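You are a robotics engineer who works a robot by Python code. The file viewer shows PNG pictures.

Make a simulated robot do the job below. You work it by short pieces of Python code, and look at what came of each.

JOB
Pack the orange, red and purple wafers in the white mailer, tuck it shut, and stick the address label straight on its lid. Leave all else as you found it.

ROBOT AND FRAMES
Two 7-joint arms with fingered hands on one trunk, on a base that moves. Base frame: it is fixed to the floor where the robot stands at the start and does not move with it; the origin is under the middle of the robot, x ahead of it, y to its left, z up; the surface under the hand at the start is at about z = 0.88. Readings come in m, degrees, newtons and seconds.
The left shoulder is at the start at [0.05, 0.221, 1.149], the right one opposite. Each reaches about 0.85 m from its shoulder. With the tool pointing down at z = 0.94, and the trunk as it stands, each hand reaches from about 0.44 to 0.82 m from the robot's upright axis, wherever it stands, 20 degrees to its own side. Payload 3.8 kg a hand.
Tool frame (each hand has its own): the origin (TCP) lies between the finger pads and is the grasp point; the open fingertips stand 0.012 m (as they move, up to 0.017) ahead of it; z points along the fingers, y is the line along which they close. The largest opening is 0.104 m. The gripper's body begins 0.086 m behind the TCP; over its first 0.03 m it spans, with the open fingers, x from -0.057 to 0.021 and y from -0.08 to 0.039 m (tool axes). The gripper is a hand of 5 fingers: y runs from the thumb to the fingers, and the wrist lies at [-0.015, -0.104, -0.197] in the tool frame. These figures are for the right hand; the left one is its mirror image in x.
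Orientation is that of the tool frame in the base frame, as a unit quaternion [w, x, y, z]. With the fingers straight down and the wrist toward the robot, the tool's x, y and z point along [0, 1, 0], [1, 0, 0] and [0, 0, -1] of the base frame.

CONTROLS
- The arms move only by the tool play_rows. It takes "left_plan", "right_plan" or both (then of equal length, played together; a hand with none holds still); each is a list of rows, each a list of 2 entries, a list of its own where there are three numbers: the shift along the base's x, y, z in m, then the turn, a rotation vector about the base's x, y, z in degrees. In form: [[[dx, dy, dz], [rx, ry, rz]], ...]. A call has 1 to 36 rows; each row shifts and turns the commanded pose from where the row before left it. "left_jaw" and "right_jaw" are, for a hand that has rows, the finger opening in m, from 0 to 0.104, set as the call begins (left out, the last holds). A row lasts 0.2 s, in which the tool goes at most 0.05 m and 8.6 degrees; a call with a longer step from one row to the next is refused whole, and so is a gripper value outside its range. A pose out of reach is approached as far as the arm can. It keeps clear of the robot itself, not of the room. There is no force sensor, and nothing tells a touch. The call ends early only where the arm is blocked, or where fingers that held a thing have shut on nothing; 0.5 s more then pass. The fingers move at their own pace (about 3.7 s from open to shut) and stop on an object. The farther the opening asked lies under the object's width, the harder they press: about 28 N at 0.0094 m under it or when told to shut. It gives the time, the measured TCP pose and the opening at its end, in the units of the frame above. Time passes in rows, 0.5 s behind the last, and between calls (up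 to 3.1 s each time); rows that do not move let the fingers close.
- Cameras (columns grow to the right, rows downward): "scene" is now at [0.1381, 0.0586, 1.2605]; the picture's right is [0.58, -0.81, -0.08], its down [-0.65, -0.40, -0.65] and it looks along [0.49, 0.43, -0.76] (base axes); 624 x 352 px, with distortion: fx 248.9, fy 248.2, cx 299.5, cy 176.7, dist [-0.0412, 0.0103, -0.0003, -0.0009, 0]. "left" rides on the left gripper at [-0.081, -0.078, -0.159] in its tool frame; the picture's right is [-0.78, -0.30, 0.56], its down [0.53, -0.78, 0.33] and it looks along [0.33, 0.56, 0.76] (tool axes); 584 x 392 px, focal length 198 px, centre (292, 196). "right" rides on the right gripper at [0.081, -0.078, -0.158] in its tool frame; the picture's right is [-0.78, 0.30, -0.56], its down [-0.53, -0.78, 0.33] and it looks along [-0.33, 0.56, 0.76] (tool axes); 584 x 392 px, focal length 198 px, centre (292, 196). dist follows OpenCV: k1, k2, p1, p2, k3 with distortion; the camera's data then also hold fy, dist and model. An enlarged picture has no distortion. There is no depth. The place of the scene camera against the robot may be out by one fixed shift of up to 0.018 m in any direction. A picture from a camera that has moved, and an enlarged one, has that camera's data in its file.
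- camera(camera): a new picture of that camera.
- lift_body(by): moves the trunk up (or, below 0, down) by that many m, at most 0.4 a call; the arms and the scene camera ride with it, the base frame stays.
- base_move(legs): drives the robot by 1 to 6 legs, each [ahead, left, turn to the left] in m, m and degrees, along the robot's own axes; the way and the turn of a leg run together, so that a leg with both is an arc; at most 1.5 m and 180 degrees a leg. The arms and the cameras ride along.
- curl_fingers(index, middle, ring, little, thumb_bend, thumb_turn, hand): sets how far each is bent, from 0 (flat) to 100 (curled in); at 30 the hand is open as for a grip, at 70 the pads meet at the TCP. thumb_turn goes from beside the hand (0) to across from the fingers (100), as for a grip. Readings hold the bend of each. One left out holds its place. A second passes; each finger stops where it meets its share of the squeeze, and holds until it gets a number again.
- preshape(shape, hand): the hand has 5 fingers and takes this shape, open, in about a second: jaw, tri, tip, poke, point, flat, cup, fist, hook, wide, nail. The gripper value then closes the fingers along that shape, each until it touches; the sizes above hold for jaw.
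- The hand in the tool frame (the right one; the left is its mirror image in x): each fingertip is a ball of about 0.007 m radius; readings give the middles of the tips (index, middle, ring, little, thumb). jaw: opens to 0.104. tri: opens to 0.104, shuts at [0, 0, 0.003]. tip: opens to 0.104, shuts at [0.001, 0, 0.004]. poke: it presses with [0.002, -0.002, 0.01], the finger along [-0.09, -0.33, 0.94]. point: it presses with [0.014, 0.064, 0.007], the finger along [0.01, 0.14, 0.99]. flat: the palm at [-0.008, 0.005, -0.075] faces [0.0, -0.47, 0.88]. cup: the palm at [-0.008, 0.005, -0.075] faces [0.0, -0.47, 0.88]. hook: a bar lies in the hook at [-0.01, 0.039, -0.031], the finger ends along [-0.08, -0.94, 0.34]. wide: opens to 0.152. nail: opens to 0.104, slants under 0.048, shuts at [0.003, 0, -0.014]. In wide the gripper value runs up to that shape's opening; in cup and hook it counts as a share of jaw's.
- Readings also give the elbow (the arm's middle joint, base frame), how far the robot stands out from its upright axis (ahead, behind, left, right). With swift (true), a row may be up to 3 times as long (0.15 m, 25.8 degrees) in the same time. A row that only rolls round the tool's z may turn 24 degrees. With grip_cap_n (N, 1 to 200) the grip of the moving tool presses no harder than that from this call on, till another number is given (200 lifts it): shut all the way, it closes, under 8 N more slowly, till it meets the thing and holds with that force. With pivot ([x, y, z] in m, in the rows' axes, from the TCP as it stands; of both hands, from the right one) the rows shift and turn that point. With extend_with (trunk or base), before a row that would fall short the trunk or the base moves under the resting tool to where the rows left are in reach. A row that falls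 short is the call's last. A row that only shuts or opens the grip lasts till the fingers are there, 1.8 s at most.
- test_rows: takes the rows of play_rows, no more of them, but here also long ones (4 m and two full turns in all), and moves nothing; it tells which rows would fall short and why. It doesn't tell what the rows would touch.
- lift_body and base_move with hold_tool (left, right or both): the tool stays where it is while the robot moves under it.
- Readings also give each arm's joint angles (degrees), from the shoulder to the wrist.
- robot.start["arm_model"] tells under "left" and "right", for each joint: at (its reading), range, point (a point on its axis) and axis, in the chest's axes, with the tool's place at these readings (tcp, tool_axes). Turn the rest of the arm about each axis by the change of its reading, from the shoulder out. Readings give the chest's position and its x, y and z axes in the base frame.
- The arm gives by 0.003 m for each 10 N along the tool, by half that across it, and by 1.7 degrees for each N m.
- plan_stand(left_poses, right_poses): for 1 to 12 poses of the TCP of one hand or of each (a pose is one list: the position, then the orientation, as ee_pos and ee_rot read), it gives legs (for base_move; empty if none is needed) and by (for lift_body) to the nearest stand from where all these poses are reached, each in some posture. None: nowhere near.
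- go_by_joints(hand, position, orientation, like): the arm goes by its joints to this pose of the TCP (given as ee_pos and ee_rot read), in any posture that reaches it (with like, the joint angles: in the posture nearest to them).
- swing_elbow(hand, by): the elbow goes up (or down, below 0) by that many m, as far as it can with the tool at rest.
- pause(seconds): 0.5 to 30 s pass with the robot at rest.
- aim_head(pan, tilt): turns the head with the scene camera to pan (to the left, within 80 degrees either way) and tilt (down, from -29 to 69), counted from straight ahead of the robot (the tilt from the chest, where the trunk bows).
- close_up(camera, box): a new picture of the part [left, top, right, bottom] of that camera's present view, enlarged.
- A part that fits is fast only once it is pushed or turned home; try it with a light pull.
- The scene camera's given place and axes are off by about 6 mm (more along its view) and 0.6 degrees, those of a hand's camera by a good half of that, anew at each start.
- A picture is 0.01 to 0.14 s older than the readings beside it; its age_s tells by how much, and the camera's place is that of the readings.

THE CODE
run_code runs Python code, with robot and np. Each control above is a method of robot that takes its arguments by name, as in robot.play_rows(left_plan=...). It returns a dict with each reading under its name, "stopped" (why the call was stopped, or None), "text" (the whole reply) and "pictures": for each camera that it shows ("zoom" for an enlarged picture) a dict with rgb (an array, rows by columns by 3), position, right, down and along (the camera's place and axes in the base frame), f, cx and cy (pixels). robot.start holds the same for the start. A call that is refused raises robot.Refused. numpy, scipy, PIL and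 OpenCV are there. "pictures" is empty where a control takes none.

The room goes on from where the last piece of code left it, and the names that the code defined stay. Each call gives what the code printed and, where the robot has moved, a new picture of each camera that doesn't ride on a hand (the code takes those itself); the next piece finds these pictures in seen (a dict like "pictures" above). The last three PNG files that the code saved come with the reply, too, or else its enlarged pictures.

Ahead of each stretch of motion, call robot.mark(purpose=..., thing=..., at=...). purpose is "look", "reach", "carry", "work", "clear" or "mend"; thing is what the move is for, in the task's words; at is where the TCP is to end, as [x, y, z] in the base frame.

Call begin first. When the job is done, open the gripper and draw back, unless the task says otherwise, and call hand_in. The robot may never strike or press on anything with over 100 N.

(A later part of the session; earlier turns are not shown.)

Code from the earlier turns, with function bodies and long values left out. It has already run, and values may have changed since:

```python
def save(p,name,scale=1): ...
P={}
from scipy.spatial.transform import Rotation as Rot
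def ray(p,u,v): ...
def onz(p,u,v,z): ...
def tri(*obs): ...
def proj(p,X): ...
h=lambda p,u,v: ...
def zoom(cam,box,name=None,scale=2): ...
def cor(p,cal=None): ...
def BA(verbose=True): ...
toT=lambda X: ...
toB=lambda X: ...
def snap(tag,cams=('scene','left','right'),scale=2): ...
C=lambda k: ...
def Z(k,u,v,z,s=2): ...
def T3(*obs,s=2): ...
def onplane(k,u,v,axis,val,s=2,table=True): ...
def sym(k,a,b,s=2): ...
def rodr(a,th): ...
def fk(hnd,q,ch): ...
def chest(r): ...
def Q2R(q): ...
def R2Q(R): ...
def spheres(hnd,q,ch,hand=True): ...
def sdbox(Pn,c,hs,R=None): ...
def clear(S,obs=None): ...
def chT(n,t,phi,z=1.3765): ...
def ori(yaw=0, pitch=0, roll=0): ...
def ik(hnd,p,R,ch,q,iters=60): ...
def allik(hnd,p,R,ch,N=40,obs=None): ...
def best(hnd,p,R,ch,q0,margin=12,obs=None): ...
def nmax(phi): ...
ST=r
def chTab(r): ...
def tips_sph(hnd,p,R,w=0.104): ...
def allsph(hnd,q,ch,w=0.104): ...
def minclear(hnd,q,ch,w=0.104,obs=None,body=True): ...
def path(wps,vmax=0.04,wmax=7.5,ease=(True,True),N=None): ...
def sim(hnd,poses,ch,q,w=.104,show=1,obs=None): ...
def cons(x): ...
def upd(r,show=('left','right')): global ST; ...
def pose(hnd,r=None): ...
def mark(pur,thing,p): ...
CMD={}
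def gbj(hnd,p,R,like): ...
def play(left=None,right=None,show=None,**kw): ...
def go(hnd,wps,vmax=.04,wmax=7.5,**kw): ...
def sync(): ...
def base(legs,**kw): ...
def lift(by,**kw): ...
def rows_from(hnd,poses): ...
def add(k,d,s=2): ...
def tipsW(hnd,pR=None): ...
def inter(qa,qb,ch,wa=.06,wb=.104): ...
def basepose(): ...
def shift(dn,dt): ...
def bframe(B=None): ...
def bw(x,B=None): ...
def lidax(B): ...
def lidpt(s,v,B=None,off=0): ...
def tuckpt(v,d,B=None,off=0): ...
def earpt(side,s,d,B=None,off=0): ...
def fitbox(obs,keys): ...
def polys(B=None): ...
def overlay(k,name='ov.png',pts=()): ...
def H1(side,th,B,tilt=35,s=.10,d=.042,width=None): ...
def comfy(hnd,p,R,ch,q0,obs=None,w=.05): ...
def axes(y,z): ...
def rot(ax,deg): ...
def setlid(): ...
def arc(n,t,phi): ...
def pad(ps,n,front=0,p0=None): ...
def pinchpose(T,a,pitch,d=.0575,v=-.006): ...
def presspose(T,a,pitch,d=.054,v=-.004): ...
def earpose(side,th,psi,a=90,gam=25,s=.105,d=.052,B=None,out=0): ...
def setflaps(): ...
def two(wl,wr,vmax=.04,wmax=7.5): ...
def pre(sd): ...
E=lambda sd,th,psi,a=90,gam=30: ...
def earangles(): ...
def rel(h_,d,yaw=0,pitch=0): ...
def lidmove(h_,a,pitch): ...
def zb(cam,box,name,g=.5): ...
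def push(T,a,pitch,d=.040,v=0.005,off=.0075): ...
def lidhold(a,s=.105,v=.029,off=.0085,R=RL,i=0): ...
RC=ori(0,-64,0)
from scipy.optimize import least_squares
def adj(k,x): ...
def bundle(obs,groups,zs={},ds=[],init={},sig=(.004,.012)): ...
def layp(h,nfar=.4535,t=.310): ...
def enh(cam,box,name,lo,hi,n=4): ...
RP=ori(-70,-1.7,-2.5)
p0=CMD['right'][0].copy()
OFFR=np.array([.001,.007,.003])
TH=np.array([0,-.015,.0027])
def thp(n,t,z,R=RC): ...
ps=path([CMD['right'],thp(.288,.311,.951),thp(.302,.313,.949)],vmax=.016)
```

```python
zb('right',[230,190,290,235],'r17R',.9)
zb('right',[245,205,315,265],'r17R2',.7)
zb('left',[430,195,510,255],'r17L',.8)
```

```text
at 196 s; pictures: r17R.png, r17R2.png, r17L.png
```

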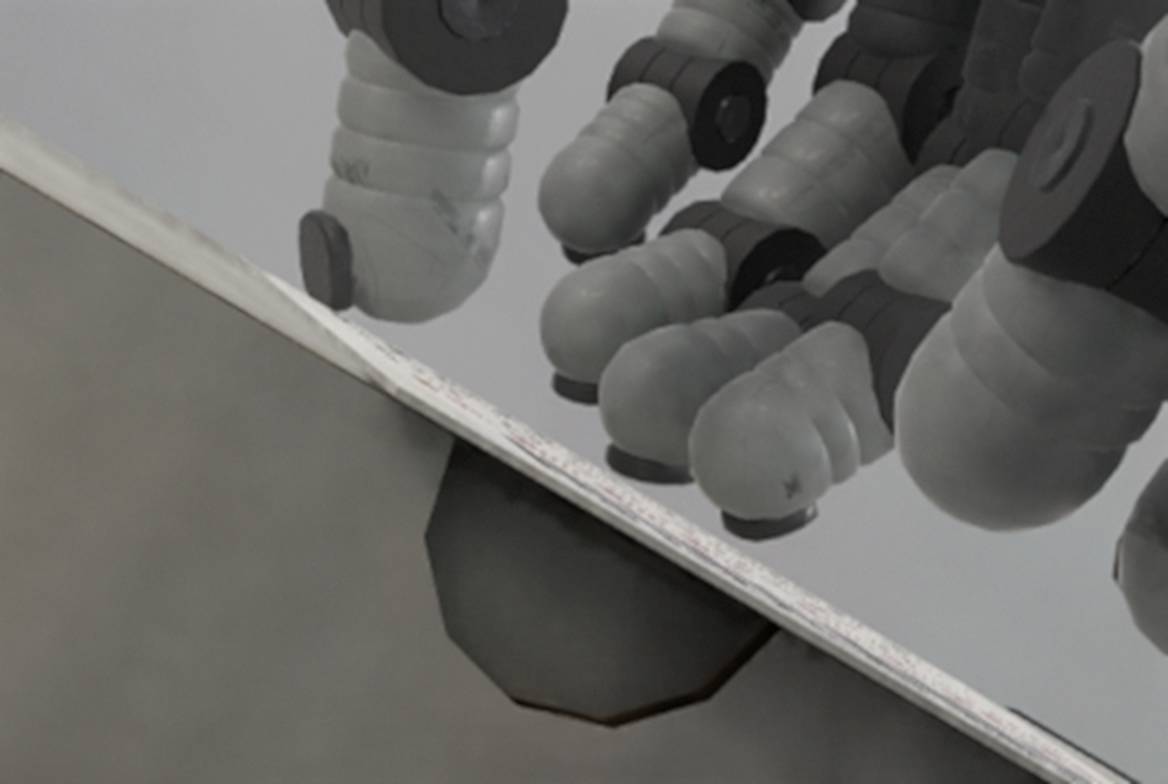

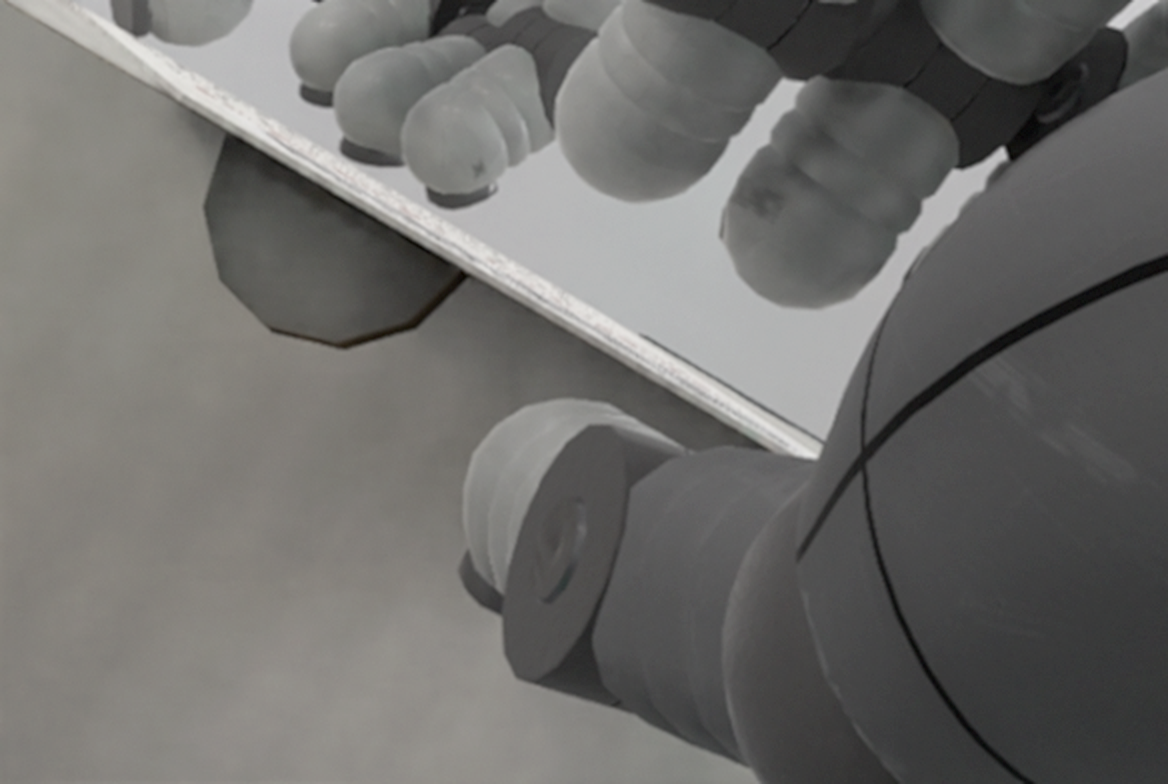

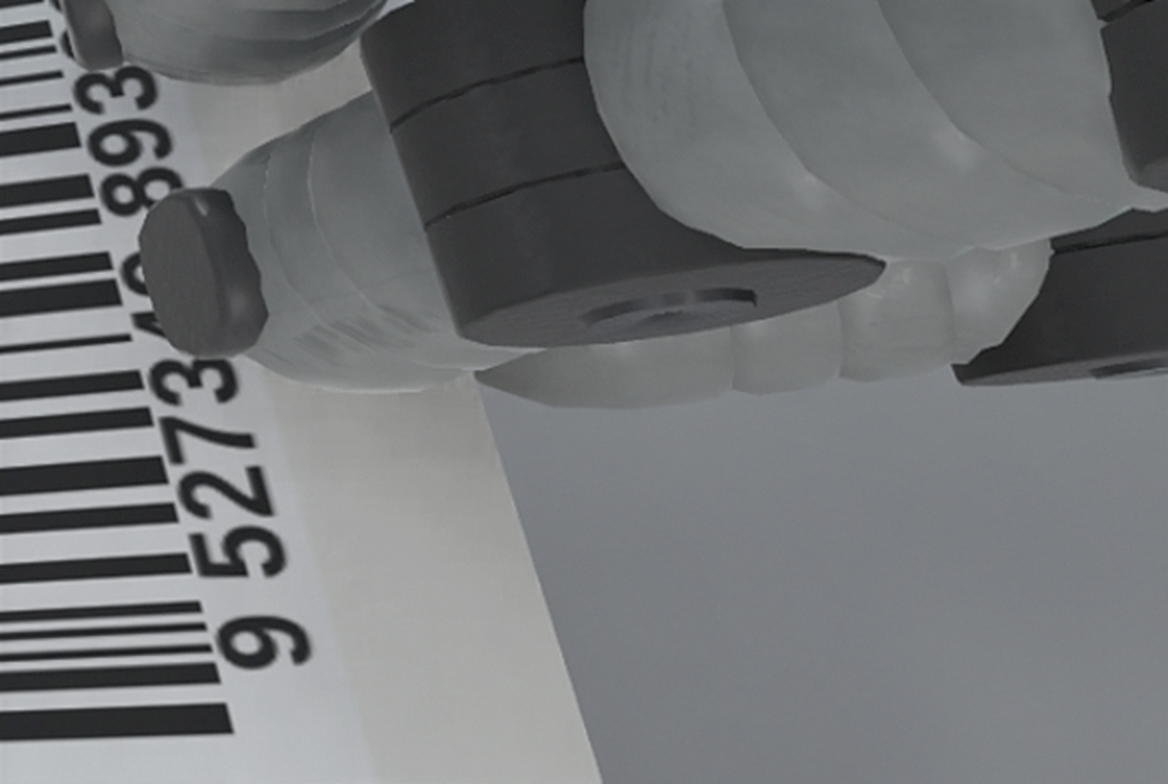

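```python
OFFR=np.array([-.001,.007,.0006])
psr=[thp(*x) for x in [(.304,.313,.948),(.3061,.313,.951),(.3062,.313,.956),(.3063,.313,.961),(.3075,.313,.9655),(.3105,.313,.969),(.314,.313,.971)]]
pl=CMD['left'][0].copy()
psl=pad([(pl+[0,0,-.0012],RP),(pl+[0,0,-.0025],RP)],len(psr))
mark('mend','address label',psr[-1][0])
r=play(left=psl,right=psr)
zb('right',[215,185,325,275],'r18R',.7)
zb('scene',[228,175,348,260],'r18S',1.0)
zb('left',[335,110,495,290],'r18L',.8)
```

```text
t 197.7 base [-0.2021  0.3024] 0.3 chest [-0.2194  0.3001  1.2617]
left [0.4339 0.3065 0.9697] ypr [-70.   -1.6  -2.3] w 0.0276 q [77.2, 4.4, -66.9, 29.8, 96.0, -64.1, -55.1] elb [0.107 0.518 1.196] (-0.001, 'lid', 35)
right [0.3157 0.3065 0.9834] ypr [ -0.5 -64.1   0.6] w 0.016 q [39.5, 24.9, -82.7, 100.0, -62.7, -77.5, 100.3] elb [-0.005 -0.017  1.04 ] (0.005, 'box', 35)
at 198 s; pictures: scene, r18R.png, r18S.png, r18L.png
```

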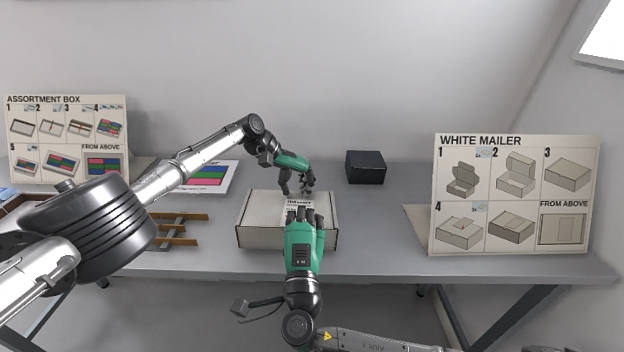

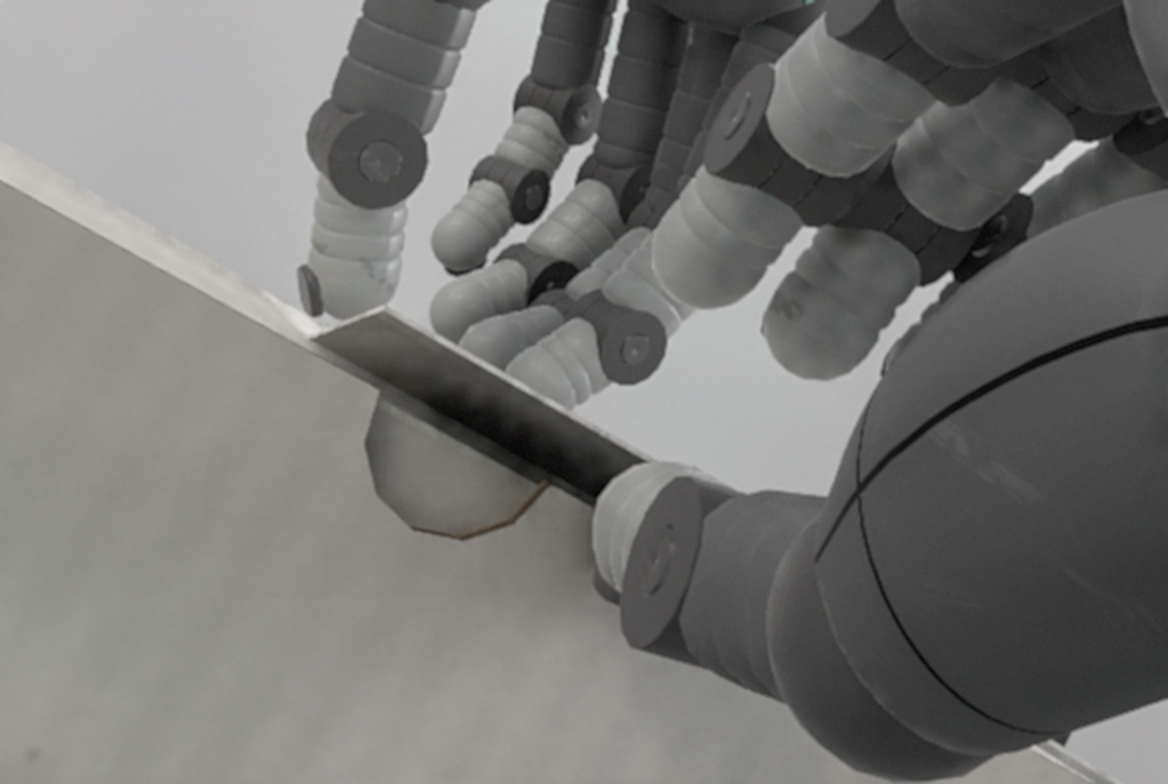

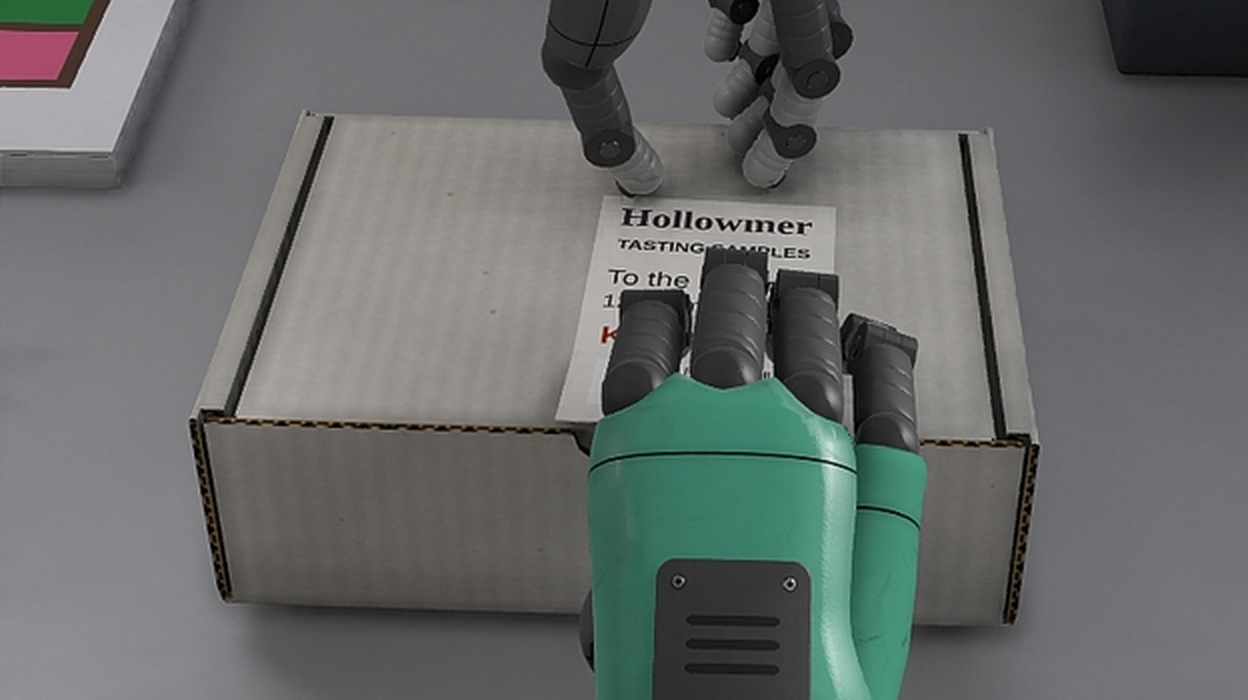

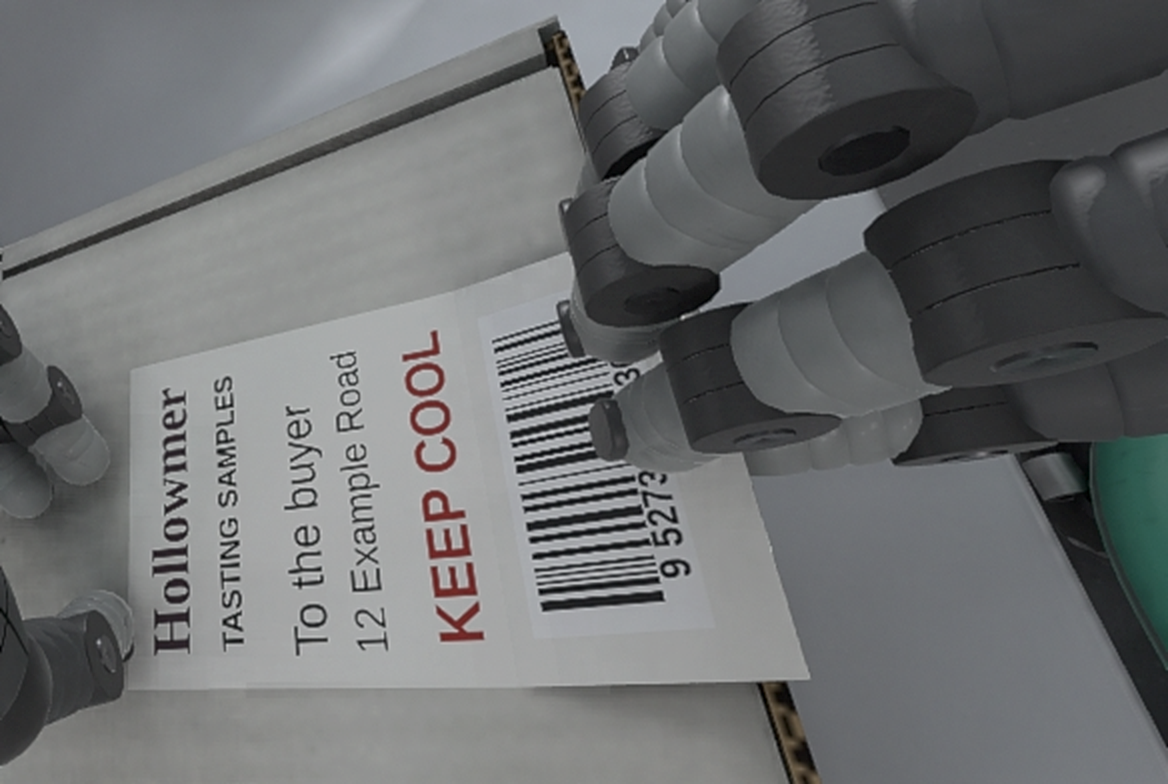

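```python
pts0=dict(FLt=(189,461),FRt=(1037,489),BLt=(303,120),BRt=(994,137),FLb=(232,626),FRb=(1014,649))
pts1=dict(FLt=(190,418),FRt=(1039,445),BLt=(305,110),BRt=(993,128),FLb=(228,602),FRb=(1016,624))
X0={k:Z('r16S',*pts0[k],.960 if k[2]=='t' else .886) for k in pts0};print({k:v.round(4) for k,v in X0.items()})
piv=np.array([.469,.3325,.886])
def mv(x,p):return piv+Rot.from_euler('zy',[x[2],x[3]],degrees=True).apply(p-piv)+[x[0],x[1],0]
s=least_squares(lambda x:np.ravel([proj(C('r18S'),toB(mv(x,X0[k])))[0]*2-pts1[k] for k in pts0]),np.zeros(4),x_scale=[.001,.001,1,1]);print(s.x.round(4),s.fun.round(1))
print('edge at thumb',mv(s.x,np.array([.3142,.313,.960])))
for a,b in [((603,213),(604,196)),((836,226),(836,207)),((491,342),(493,312)),((447,212),(450,194))]:
    print((proj(C('r18S'),toB(mv(s.x,Z('r16S',*a,.959))))[0]*2).round(),b)
zb('right',[240,215,300,265],'r19R',.6)
```

```text
{'FLt': array([0.3168, 0.4548, 0.96  ]), 'FRt': array([0.3124, 0.2161, 0.96  ]), 'BLt': array([0.4716, 0.4509, 0.96  ]), 'BRt': array([0.4689, 0.2134, 0.96  ]), 'FLb': array([0.3178, 0.4525, 0.886 ]), 'FRb': array([0.3149, 0.2153, 0.886 ])}
[-0.      0.      0.0049  4.1317] [-1.2  0.6 -0.5  0.3  1.3  1.1 -0.7 -0.6  0.1 -0.9  1.2 -0.4]
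edge at thumb [0.3199 0.313  0.971 ]
[604. 195.] (604, 196)
[836. 207.] (836, 207)
[492. 311.] (493, 312)
[449. 194.] (450, 194)
at 198 s; pictures: r19R.png
```

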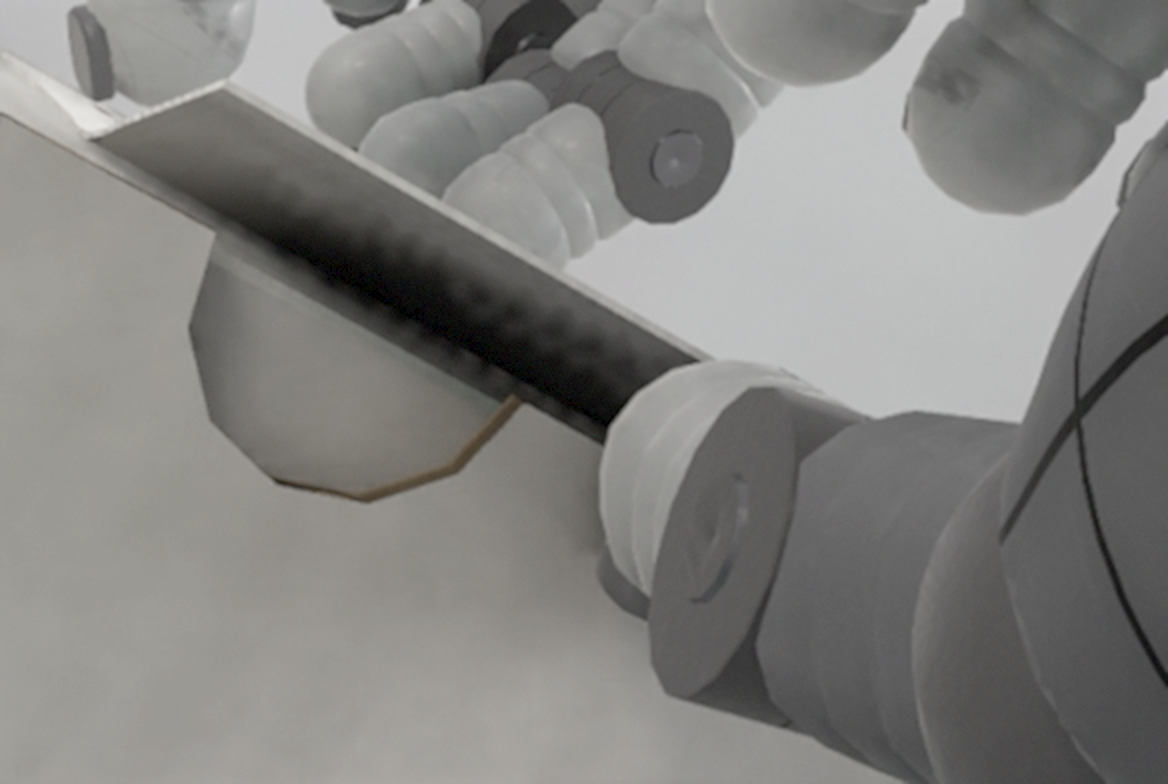

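```python
psr=[thp(*x) for x in [(.3122,.313,.9695),(.310,.313,.9673),(.308,.313,.9653),(.3066,.313,.9642)]]
mark('mend','address label',psr[-1][0])
r=play(right=psr,show=['left','right'])
zb('right',[215,185,325,275],'r20R',.7)
zb('scene',[228,175,348,260],'r20S',1.0)
zb('left',[335,110,495,290],'r20L',.8)
```

```text
t 199.0 base [-0.202   0.3024] 0.3 chest [-0.2184  0.2997  1.2611]
left [0.4332 0.306  0.9681] ypr [-70.   -1.6  -2.5] w 0.028 q [77.1, 4.3, -66.9, 29.7, 96.1, -64.1, -55.2] elb [0.108 0.519 1.193] (-0.003, 'lid', 35)
right [0.3099 0.3063 0.9772] ypr [ -0.7 -64.    0.7] w 0.0146 q [38.6, 24.9, -83.2, 99.7, -63.9, -78.1, 101.1] elb [-0.01  -0.016  1.038] (0.006, 'box', 35)
at 199 s; pictures: scene, r20R.png, r20S.png, r20L.png
```

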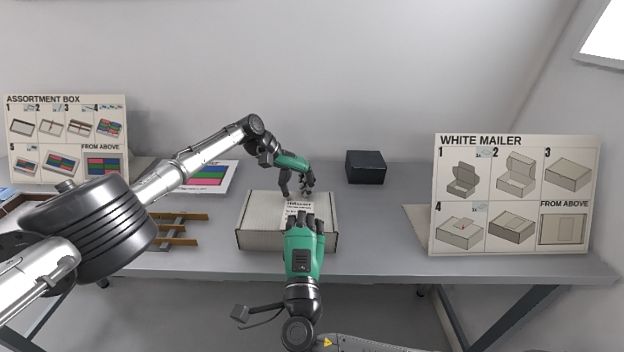

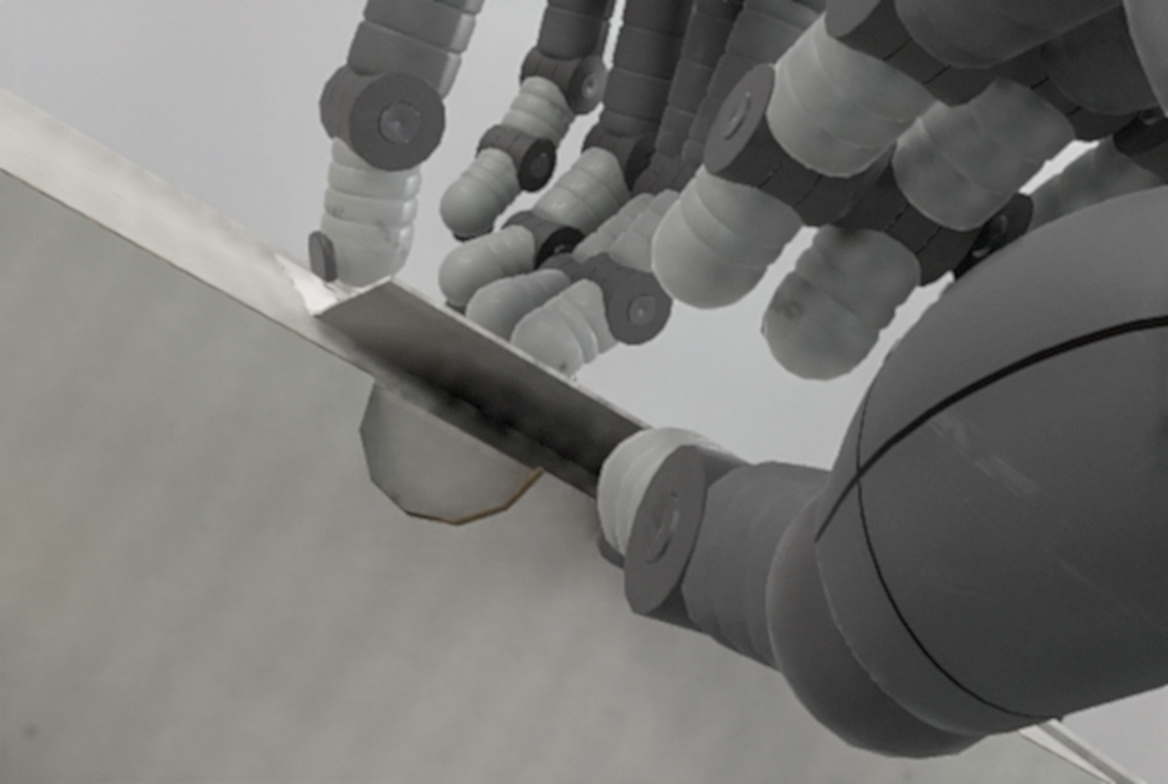

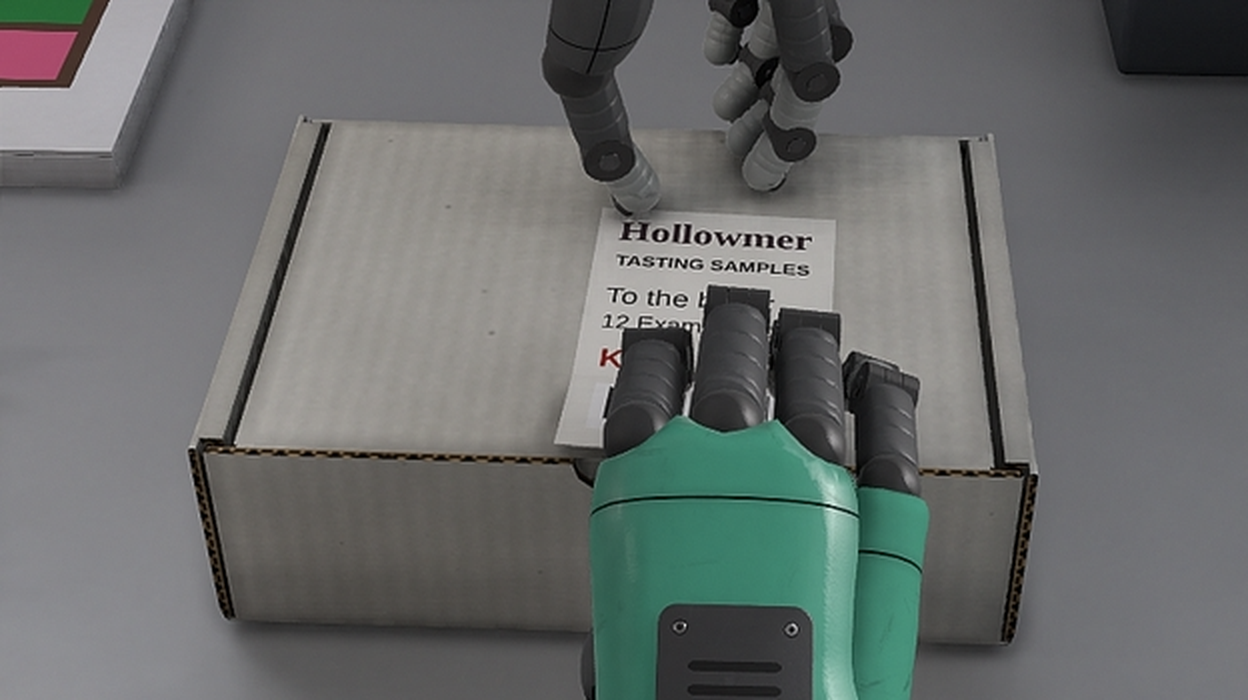

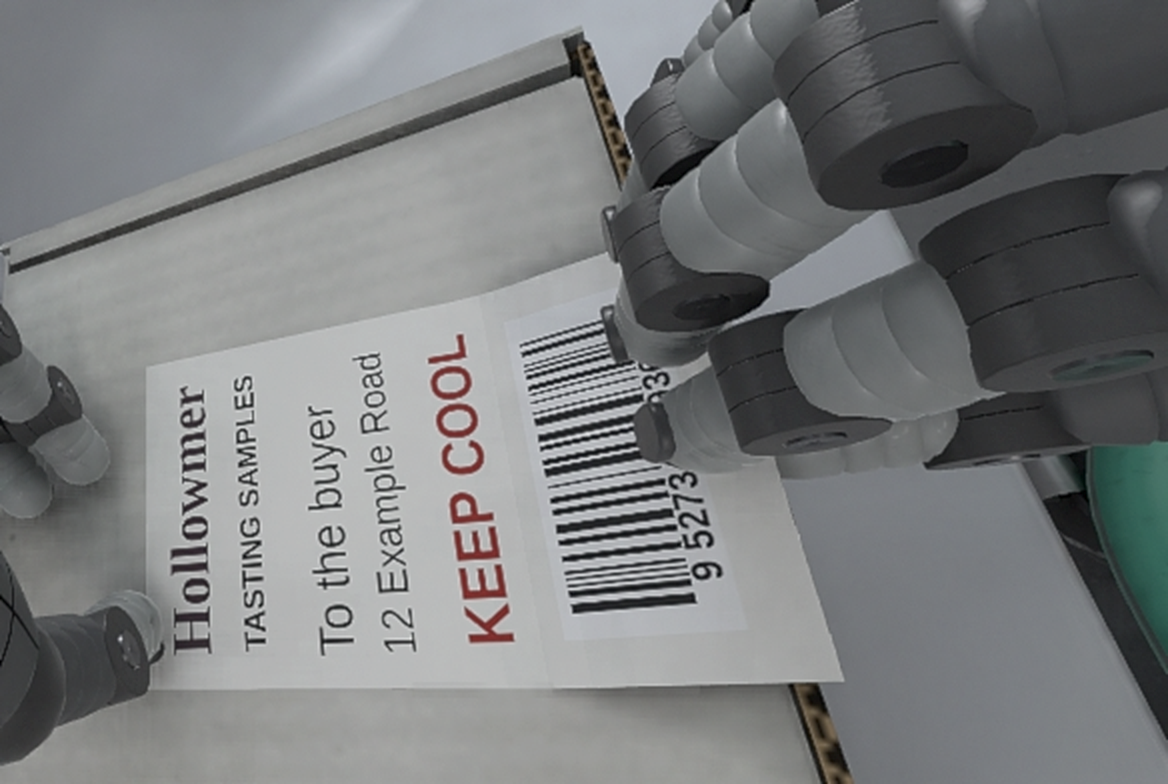

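```python
def fitmv(k,pts):
    s=least_squares(lambda x:np.ravel([proj(C(k),toB(mv(x,X0[j])))[0]*2-pts[j] for j in pts]),np.zeros(4),x_scale=[.001,.001,1,1]);print(s.x.round(4),s.fun.round(1));return s.x
x=fitmv('r20S',dict(FLt=(189,448),FRt=(1038,475),BLt=(303,117),BRt=(993,134),FLb=(231,618),FRb=(1014,641)))
print('edge at thumb',mv(x,np.array([.3142,.313,.960])))
for a,b in [((603,213),(602,208)),((836,226),(835,220)),((491,342),(491,332))]:
    print((proj(C('r20S'),toB(mv(x,Z('r16S',*a,.959))))[0]*2).round(),b)
for k,u,v in [('r15R',1012,525),('r17R2',561,547),('r18R',657,565),('r20R',661,527)]:
    p=P[k];o,d=ray(p,u/2,v/2);print(k,(RC.T@toT(d)*.18).round(4))
print(ST['right_fingertips'],ST['left_fingertips'])
zb('right',[238,208,298,258],'r21R',.7)
zb('left',[325,205,405,275],'r21L',1.0)
```

```text
[0.0003 0.0001 0.0389 1.2355] [-0.5  0.  -0.4  0.2  0.4 -0.4  0.2 -0.9 -0.5  0.4  1.  -0.1]
edge at thumb [0.3161 0.313  0.9633]
[603. 207.] (602, 208)
[836. 220.] (835, 220)
[491. 332.] (491, 332)
r15R [-0.073   0.0588  0.1537]
r17R2 [-0.073   0.0588  0.1537]
r18R [-0.0738  0.0561  0.1543]
r20R [-0.0729  0.0594  0.1535]
[[0.0056, 0.015, 0.004], [-0.0101, 0.015, 0.0038], [-0.0273, 0.016, 0.0003], [-0.0433, 0.0182, -0.0119], [0.0003, -0.0134, 0.0039]] [[-0.0053, 0.0202, 0.0041], [0.0113, 0.0199, 0.0031], [0.0272, 0.0209, 0.0], [0.0418, 0.0222, -0.0115], [-0.002, -0.0224, 0.0023]]
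at 199 s; pictures: r21R.png, r21L.png
```

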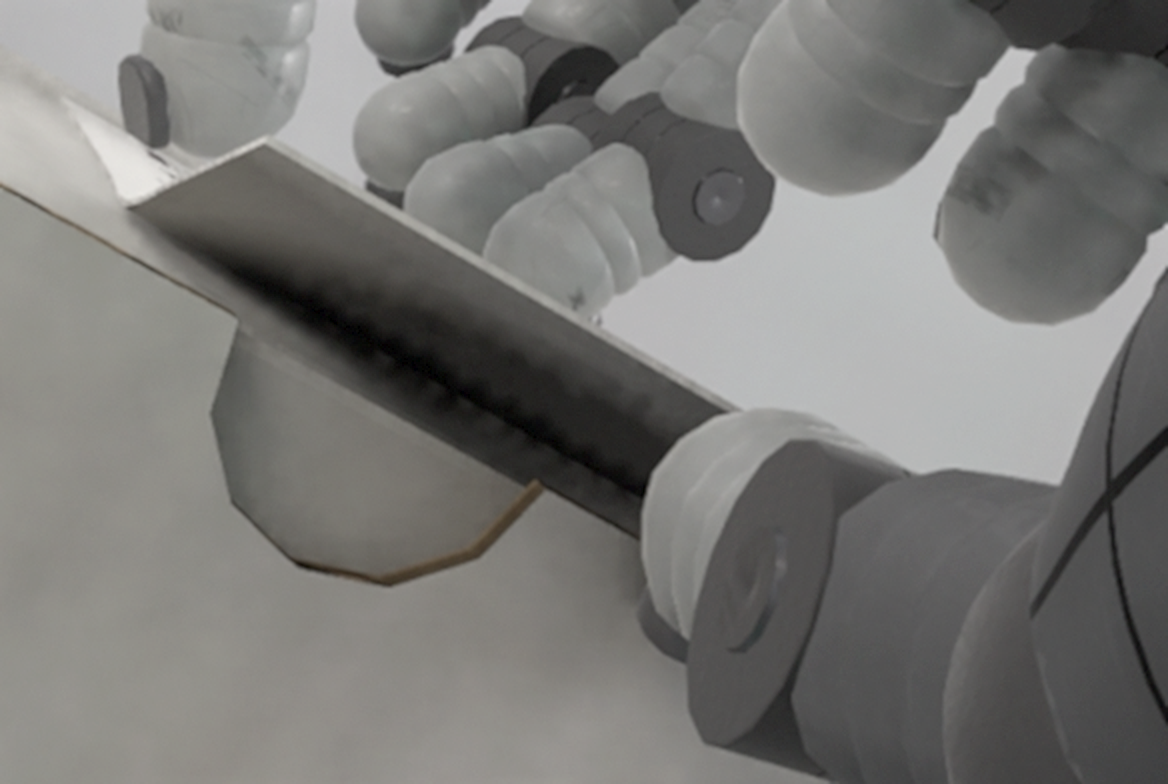

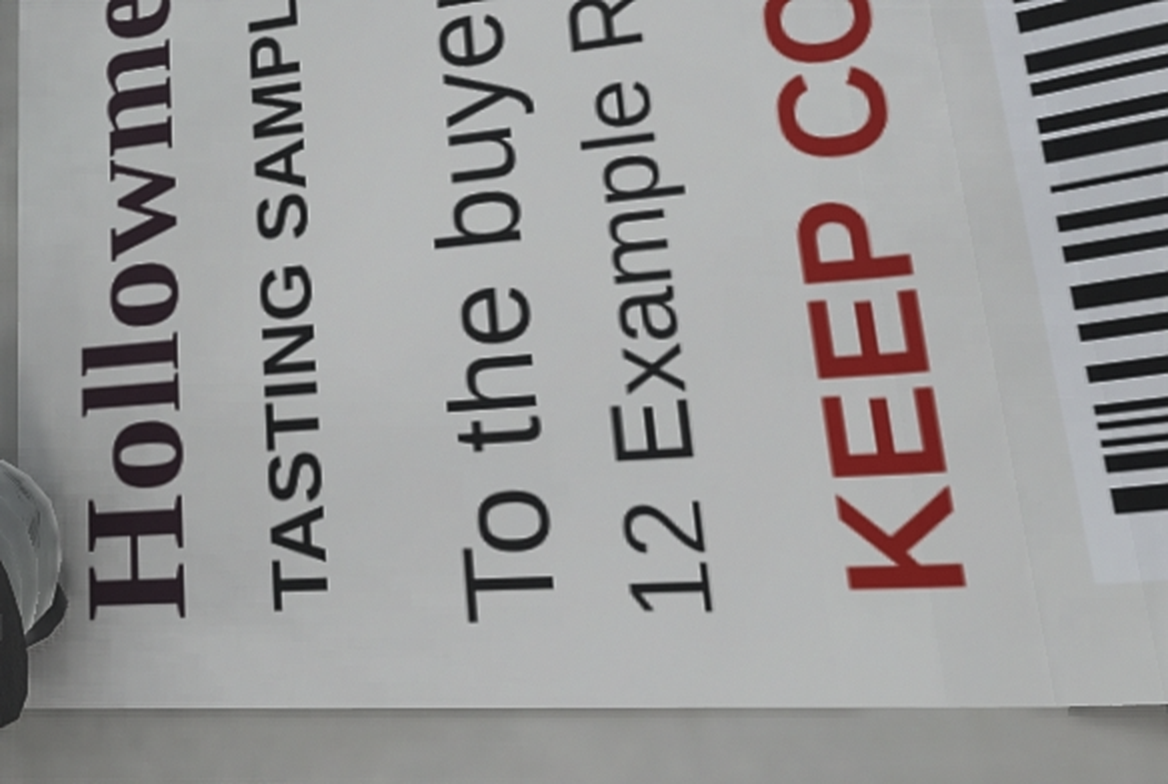

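```python
psr=[thp(*x) for x in [(.3050,.313,.9630),(.3037,.313,.9625),(.3034,.313,.9630),(.3034,.313,.9640)]]
pl=CMD['left'][0].copy()
psl=[(pl+[0,0,dz],RP) for dz in (0,.002,.007,.014)]
mark('mend','address label',psr[-1][0])
r=play(left=psl,right=psr)
zb('right',[215,185,325,275],'r22R',.7)
zb('scene',[228,175,348,260],'r22S',1.0)
zb('left',[325,110,485,290],'r22L',.8)
```

```text
t 200.9 base [-0.202   0.3023] 0.3 chest [-0.218   0.3001  1.2612]
left [0.4328 0.3075 0.979 ] ypr [-69.9  -1.8  -2.6] w 0.0247 q [77.4, 5.6, -66.7, 32.2, 95.7, -64.7, -53.4] elb [0.107 0.525 1.192] (0.006, 'lid', 35)
right [0.3076 0.3061 0.9777] ypr [ -0.6 -64.3   0.7] w 0.0153 q [38.3, 25.2, -83.3, 100.4, -64.3, -78.4, 100.8] elb [-0.009 -0.017  1.035] (0.009, 'box', 35)
at 201 s; pictures: scene, r22R.png, r22S.png, r22L.png
```

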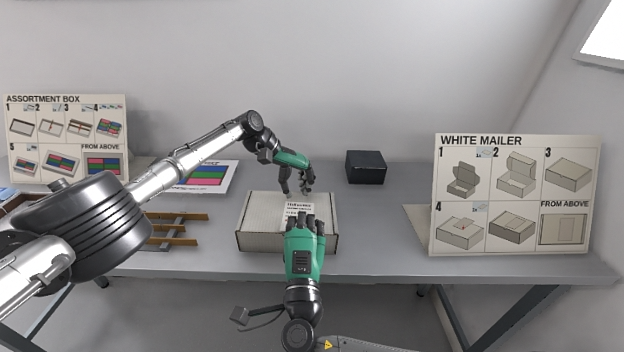

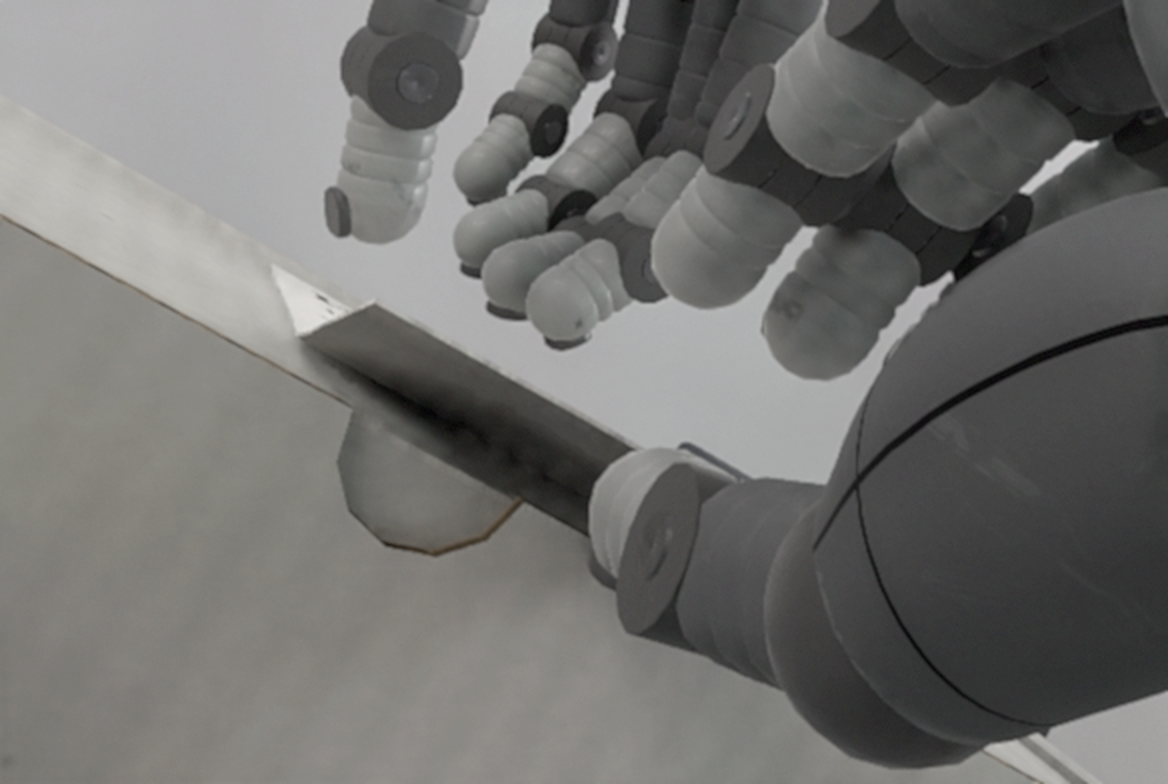

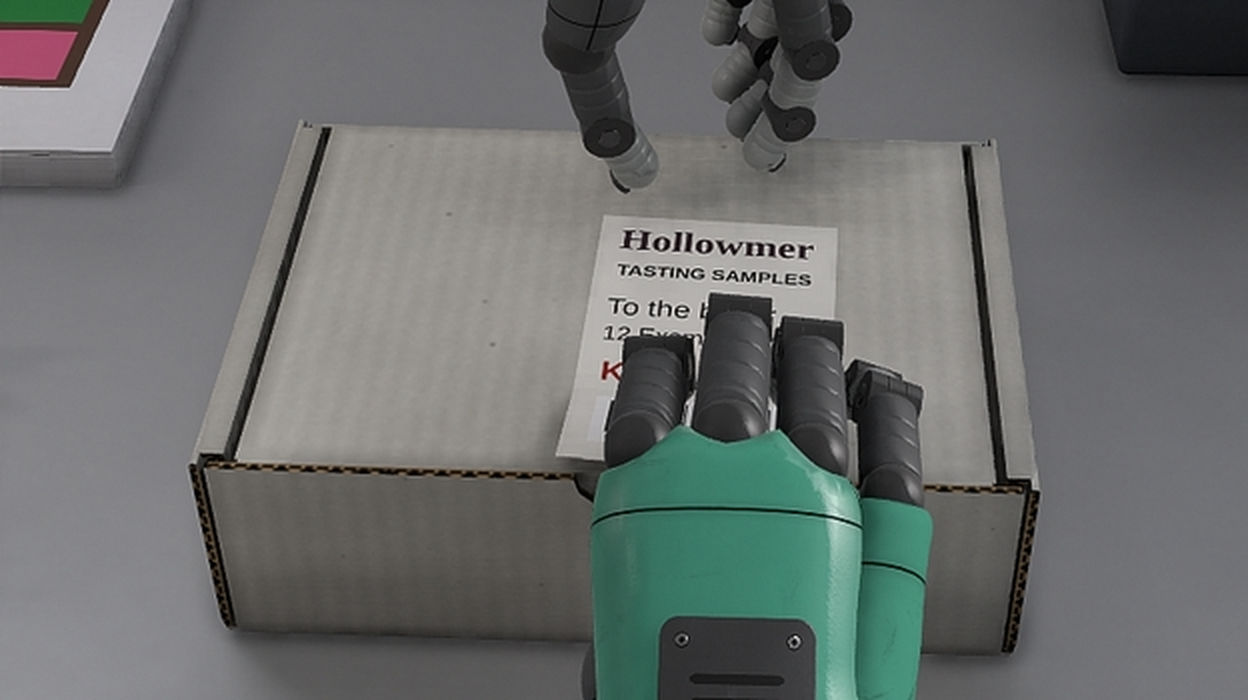

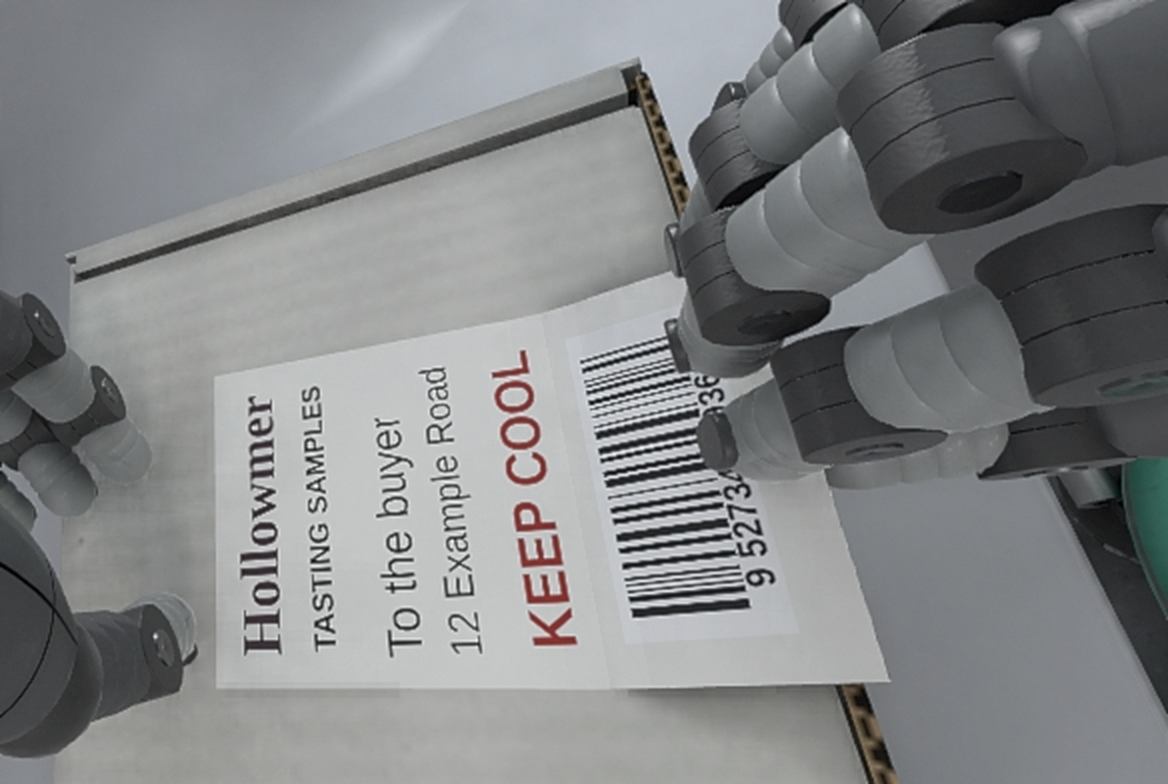

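```python
psr=[thp(*x) for x in [(.3034,.313,.9665),(.3040,.313,.9690),(.3062,.313,.9710),(.3095,.313,.9720),(.313,.313,.9720)]]
mark('mend','address label',psr[-1][0])
r=play(right=psr)
zb('right',[215,185,325,275],'r23R',.7)
zb('scene',[228,175,348,260],'r23S',1.0)
zb('left',[325,110,485,290],'r23L',.8)
```

```text
t 202.5 base [-0.202   0.3023] 0.3 chest [-0.218   0.2999  1.2612]
right [0.3166 0.3065 0.9854] ypr [ -0.6 -64.3   0.7] w 0.0161 q [39.2, 25.0, -82.2, 100.2, -63.2, -77.3, 100.2] elb [-0.005 -0.018  1.041] (0.005, 'box', 35)
at 202 s; pictures: scene, r23R.png, r23S.png, r23L.png
```

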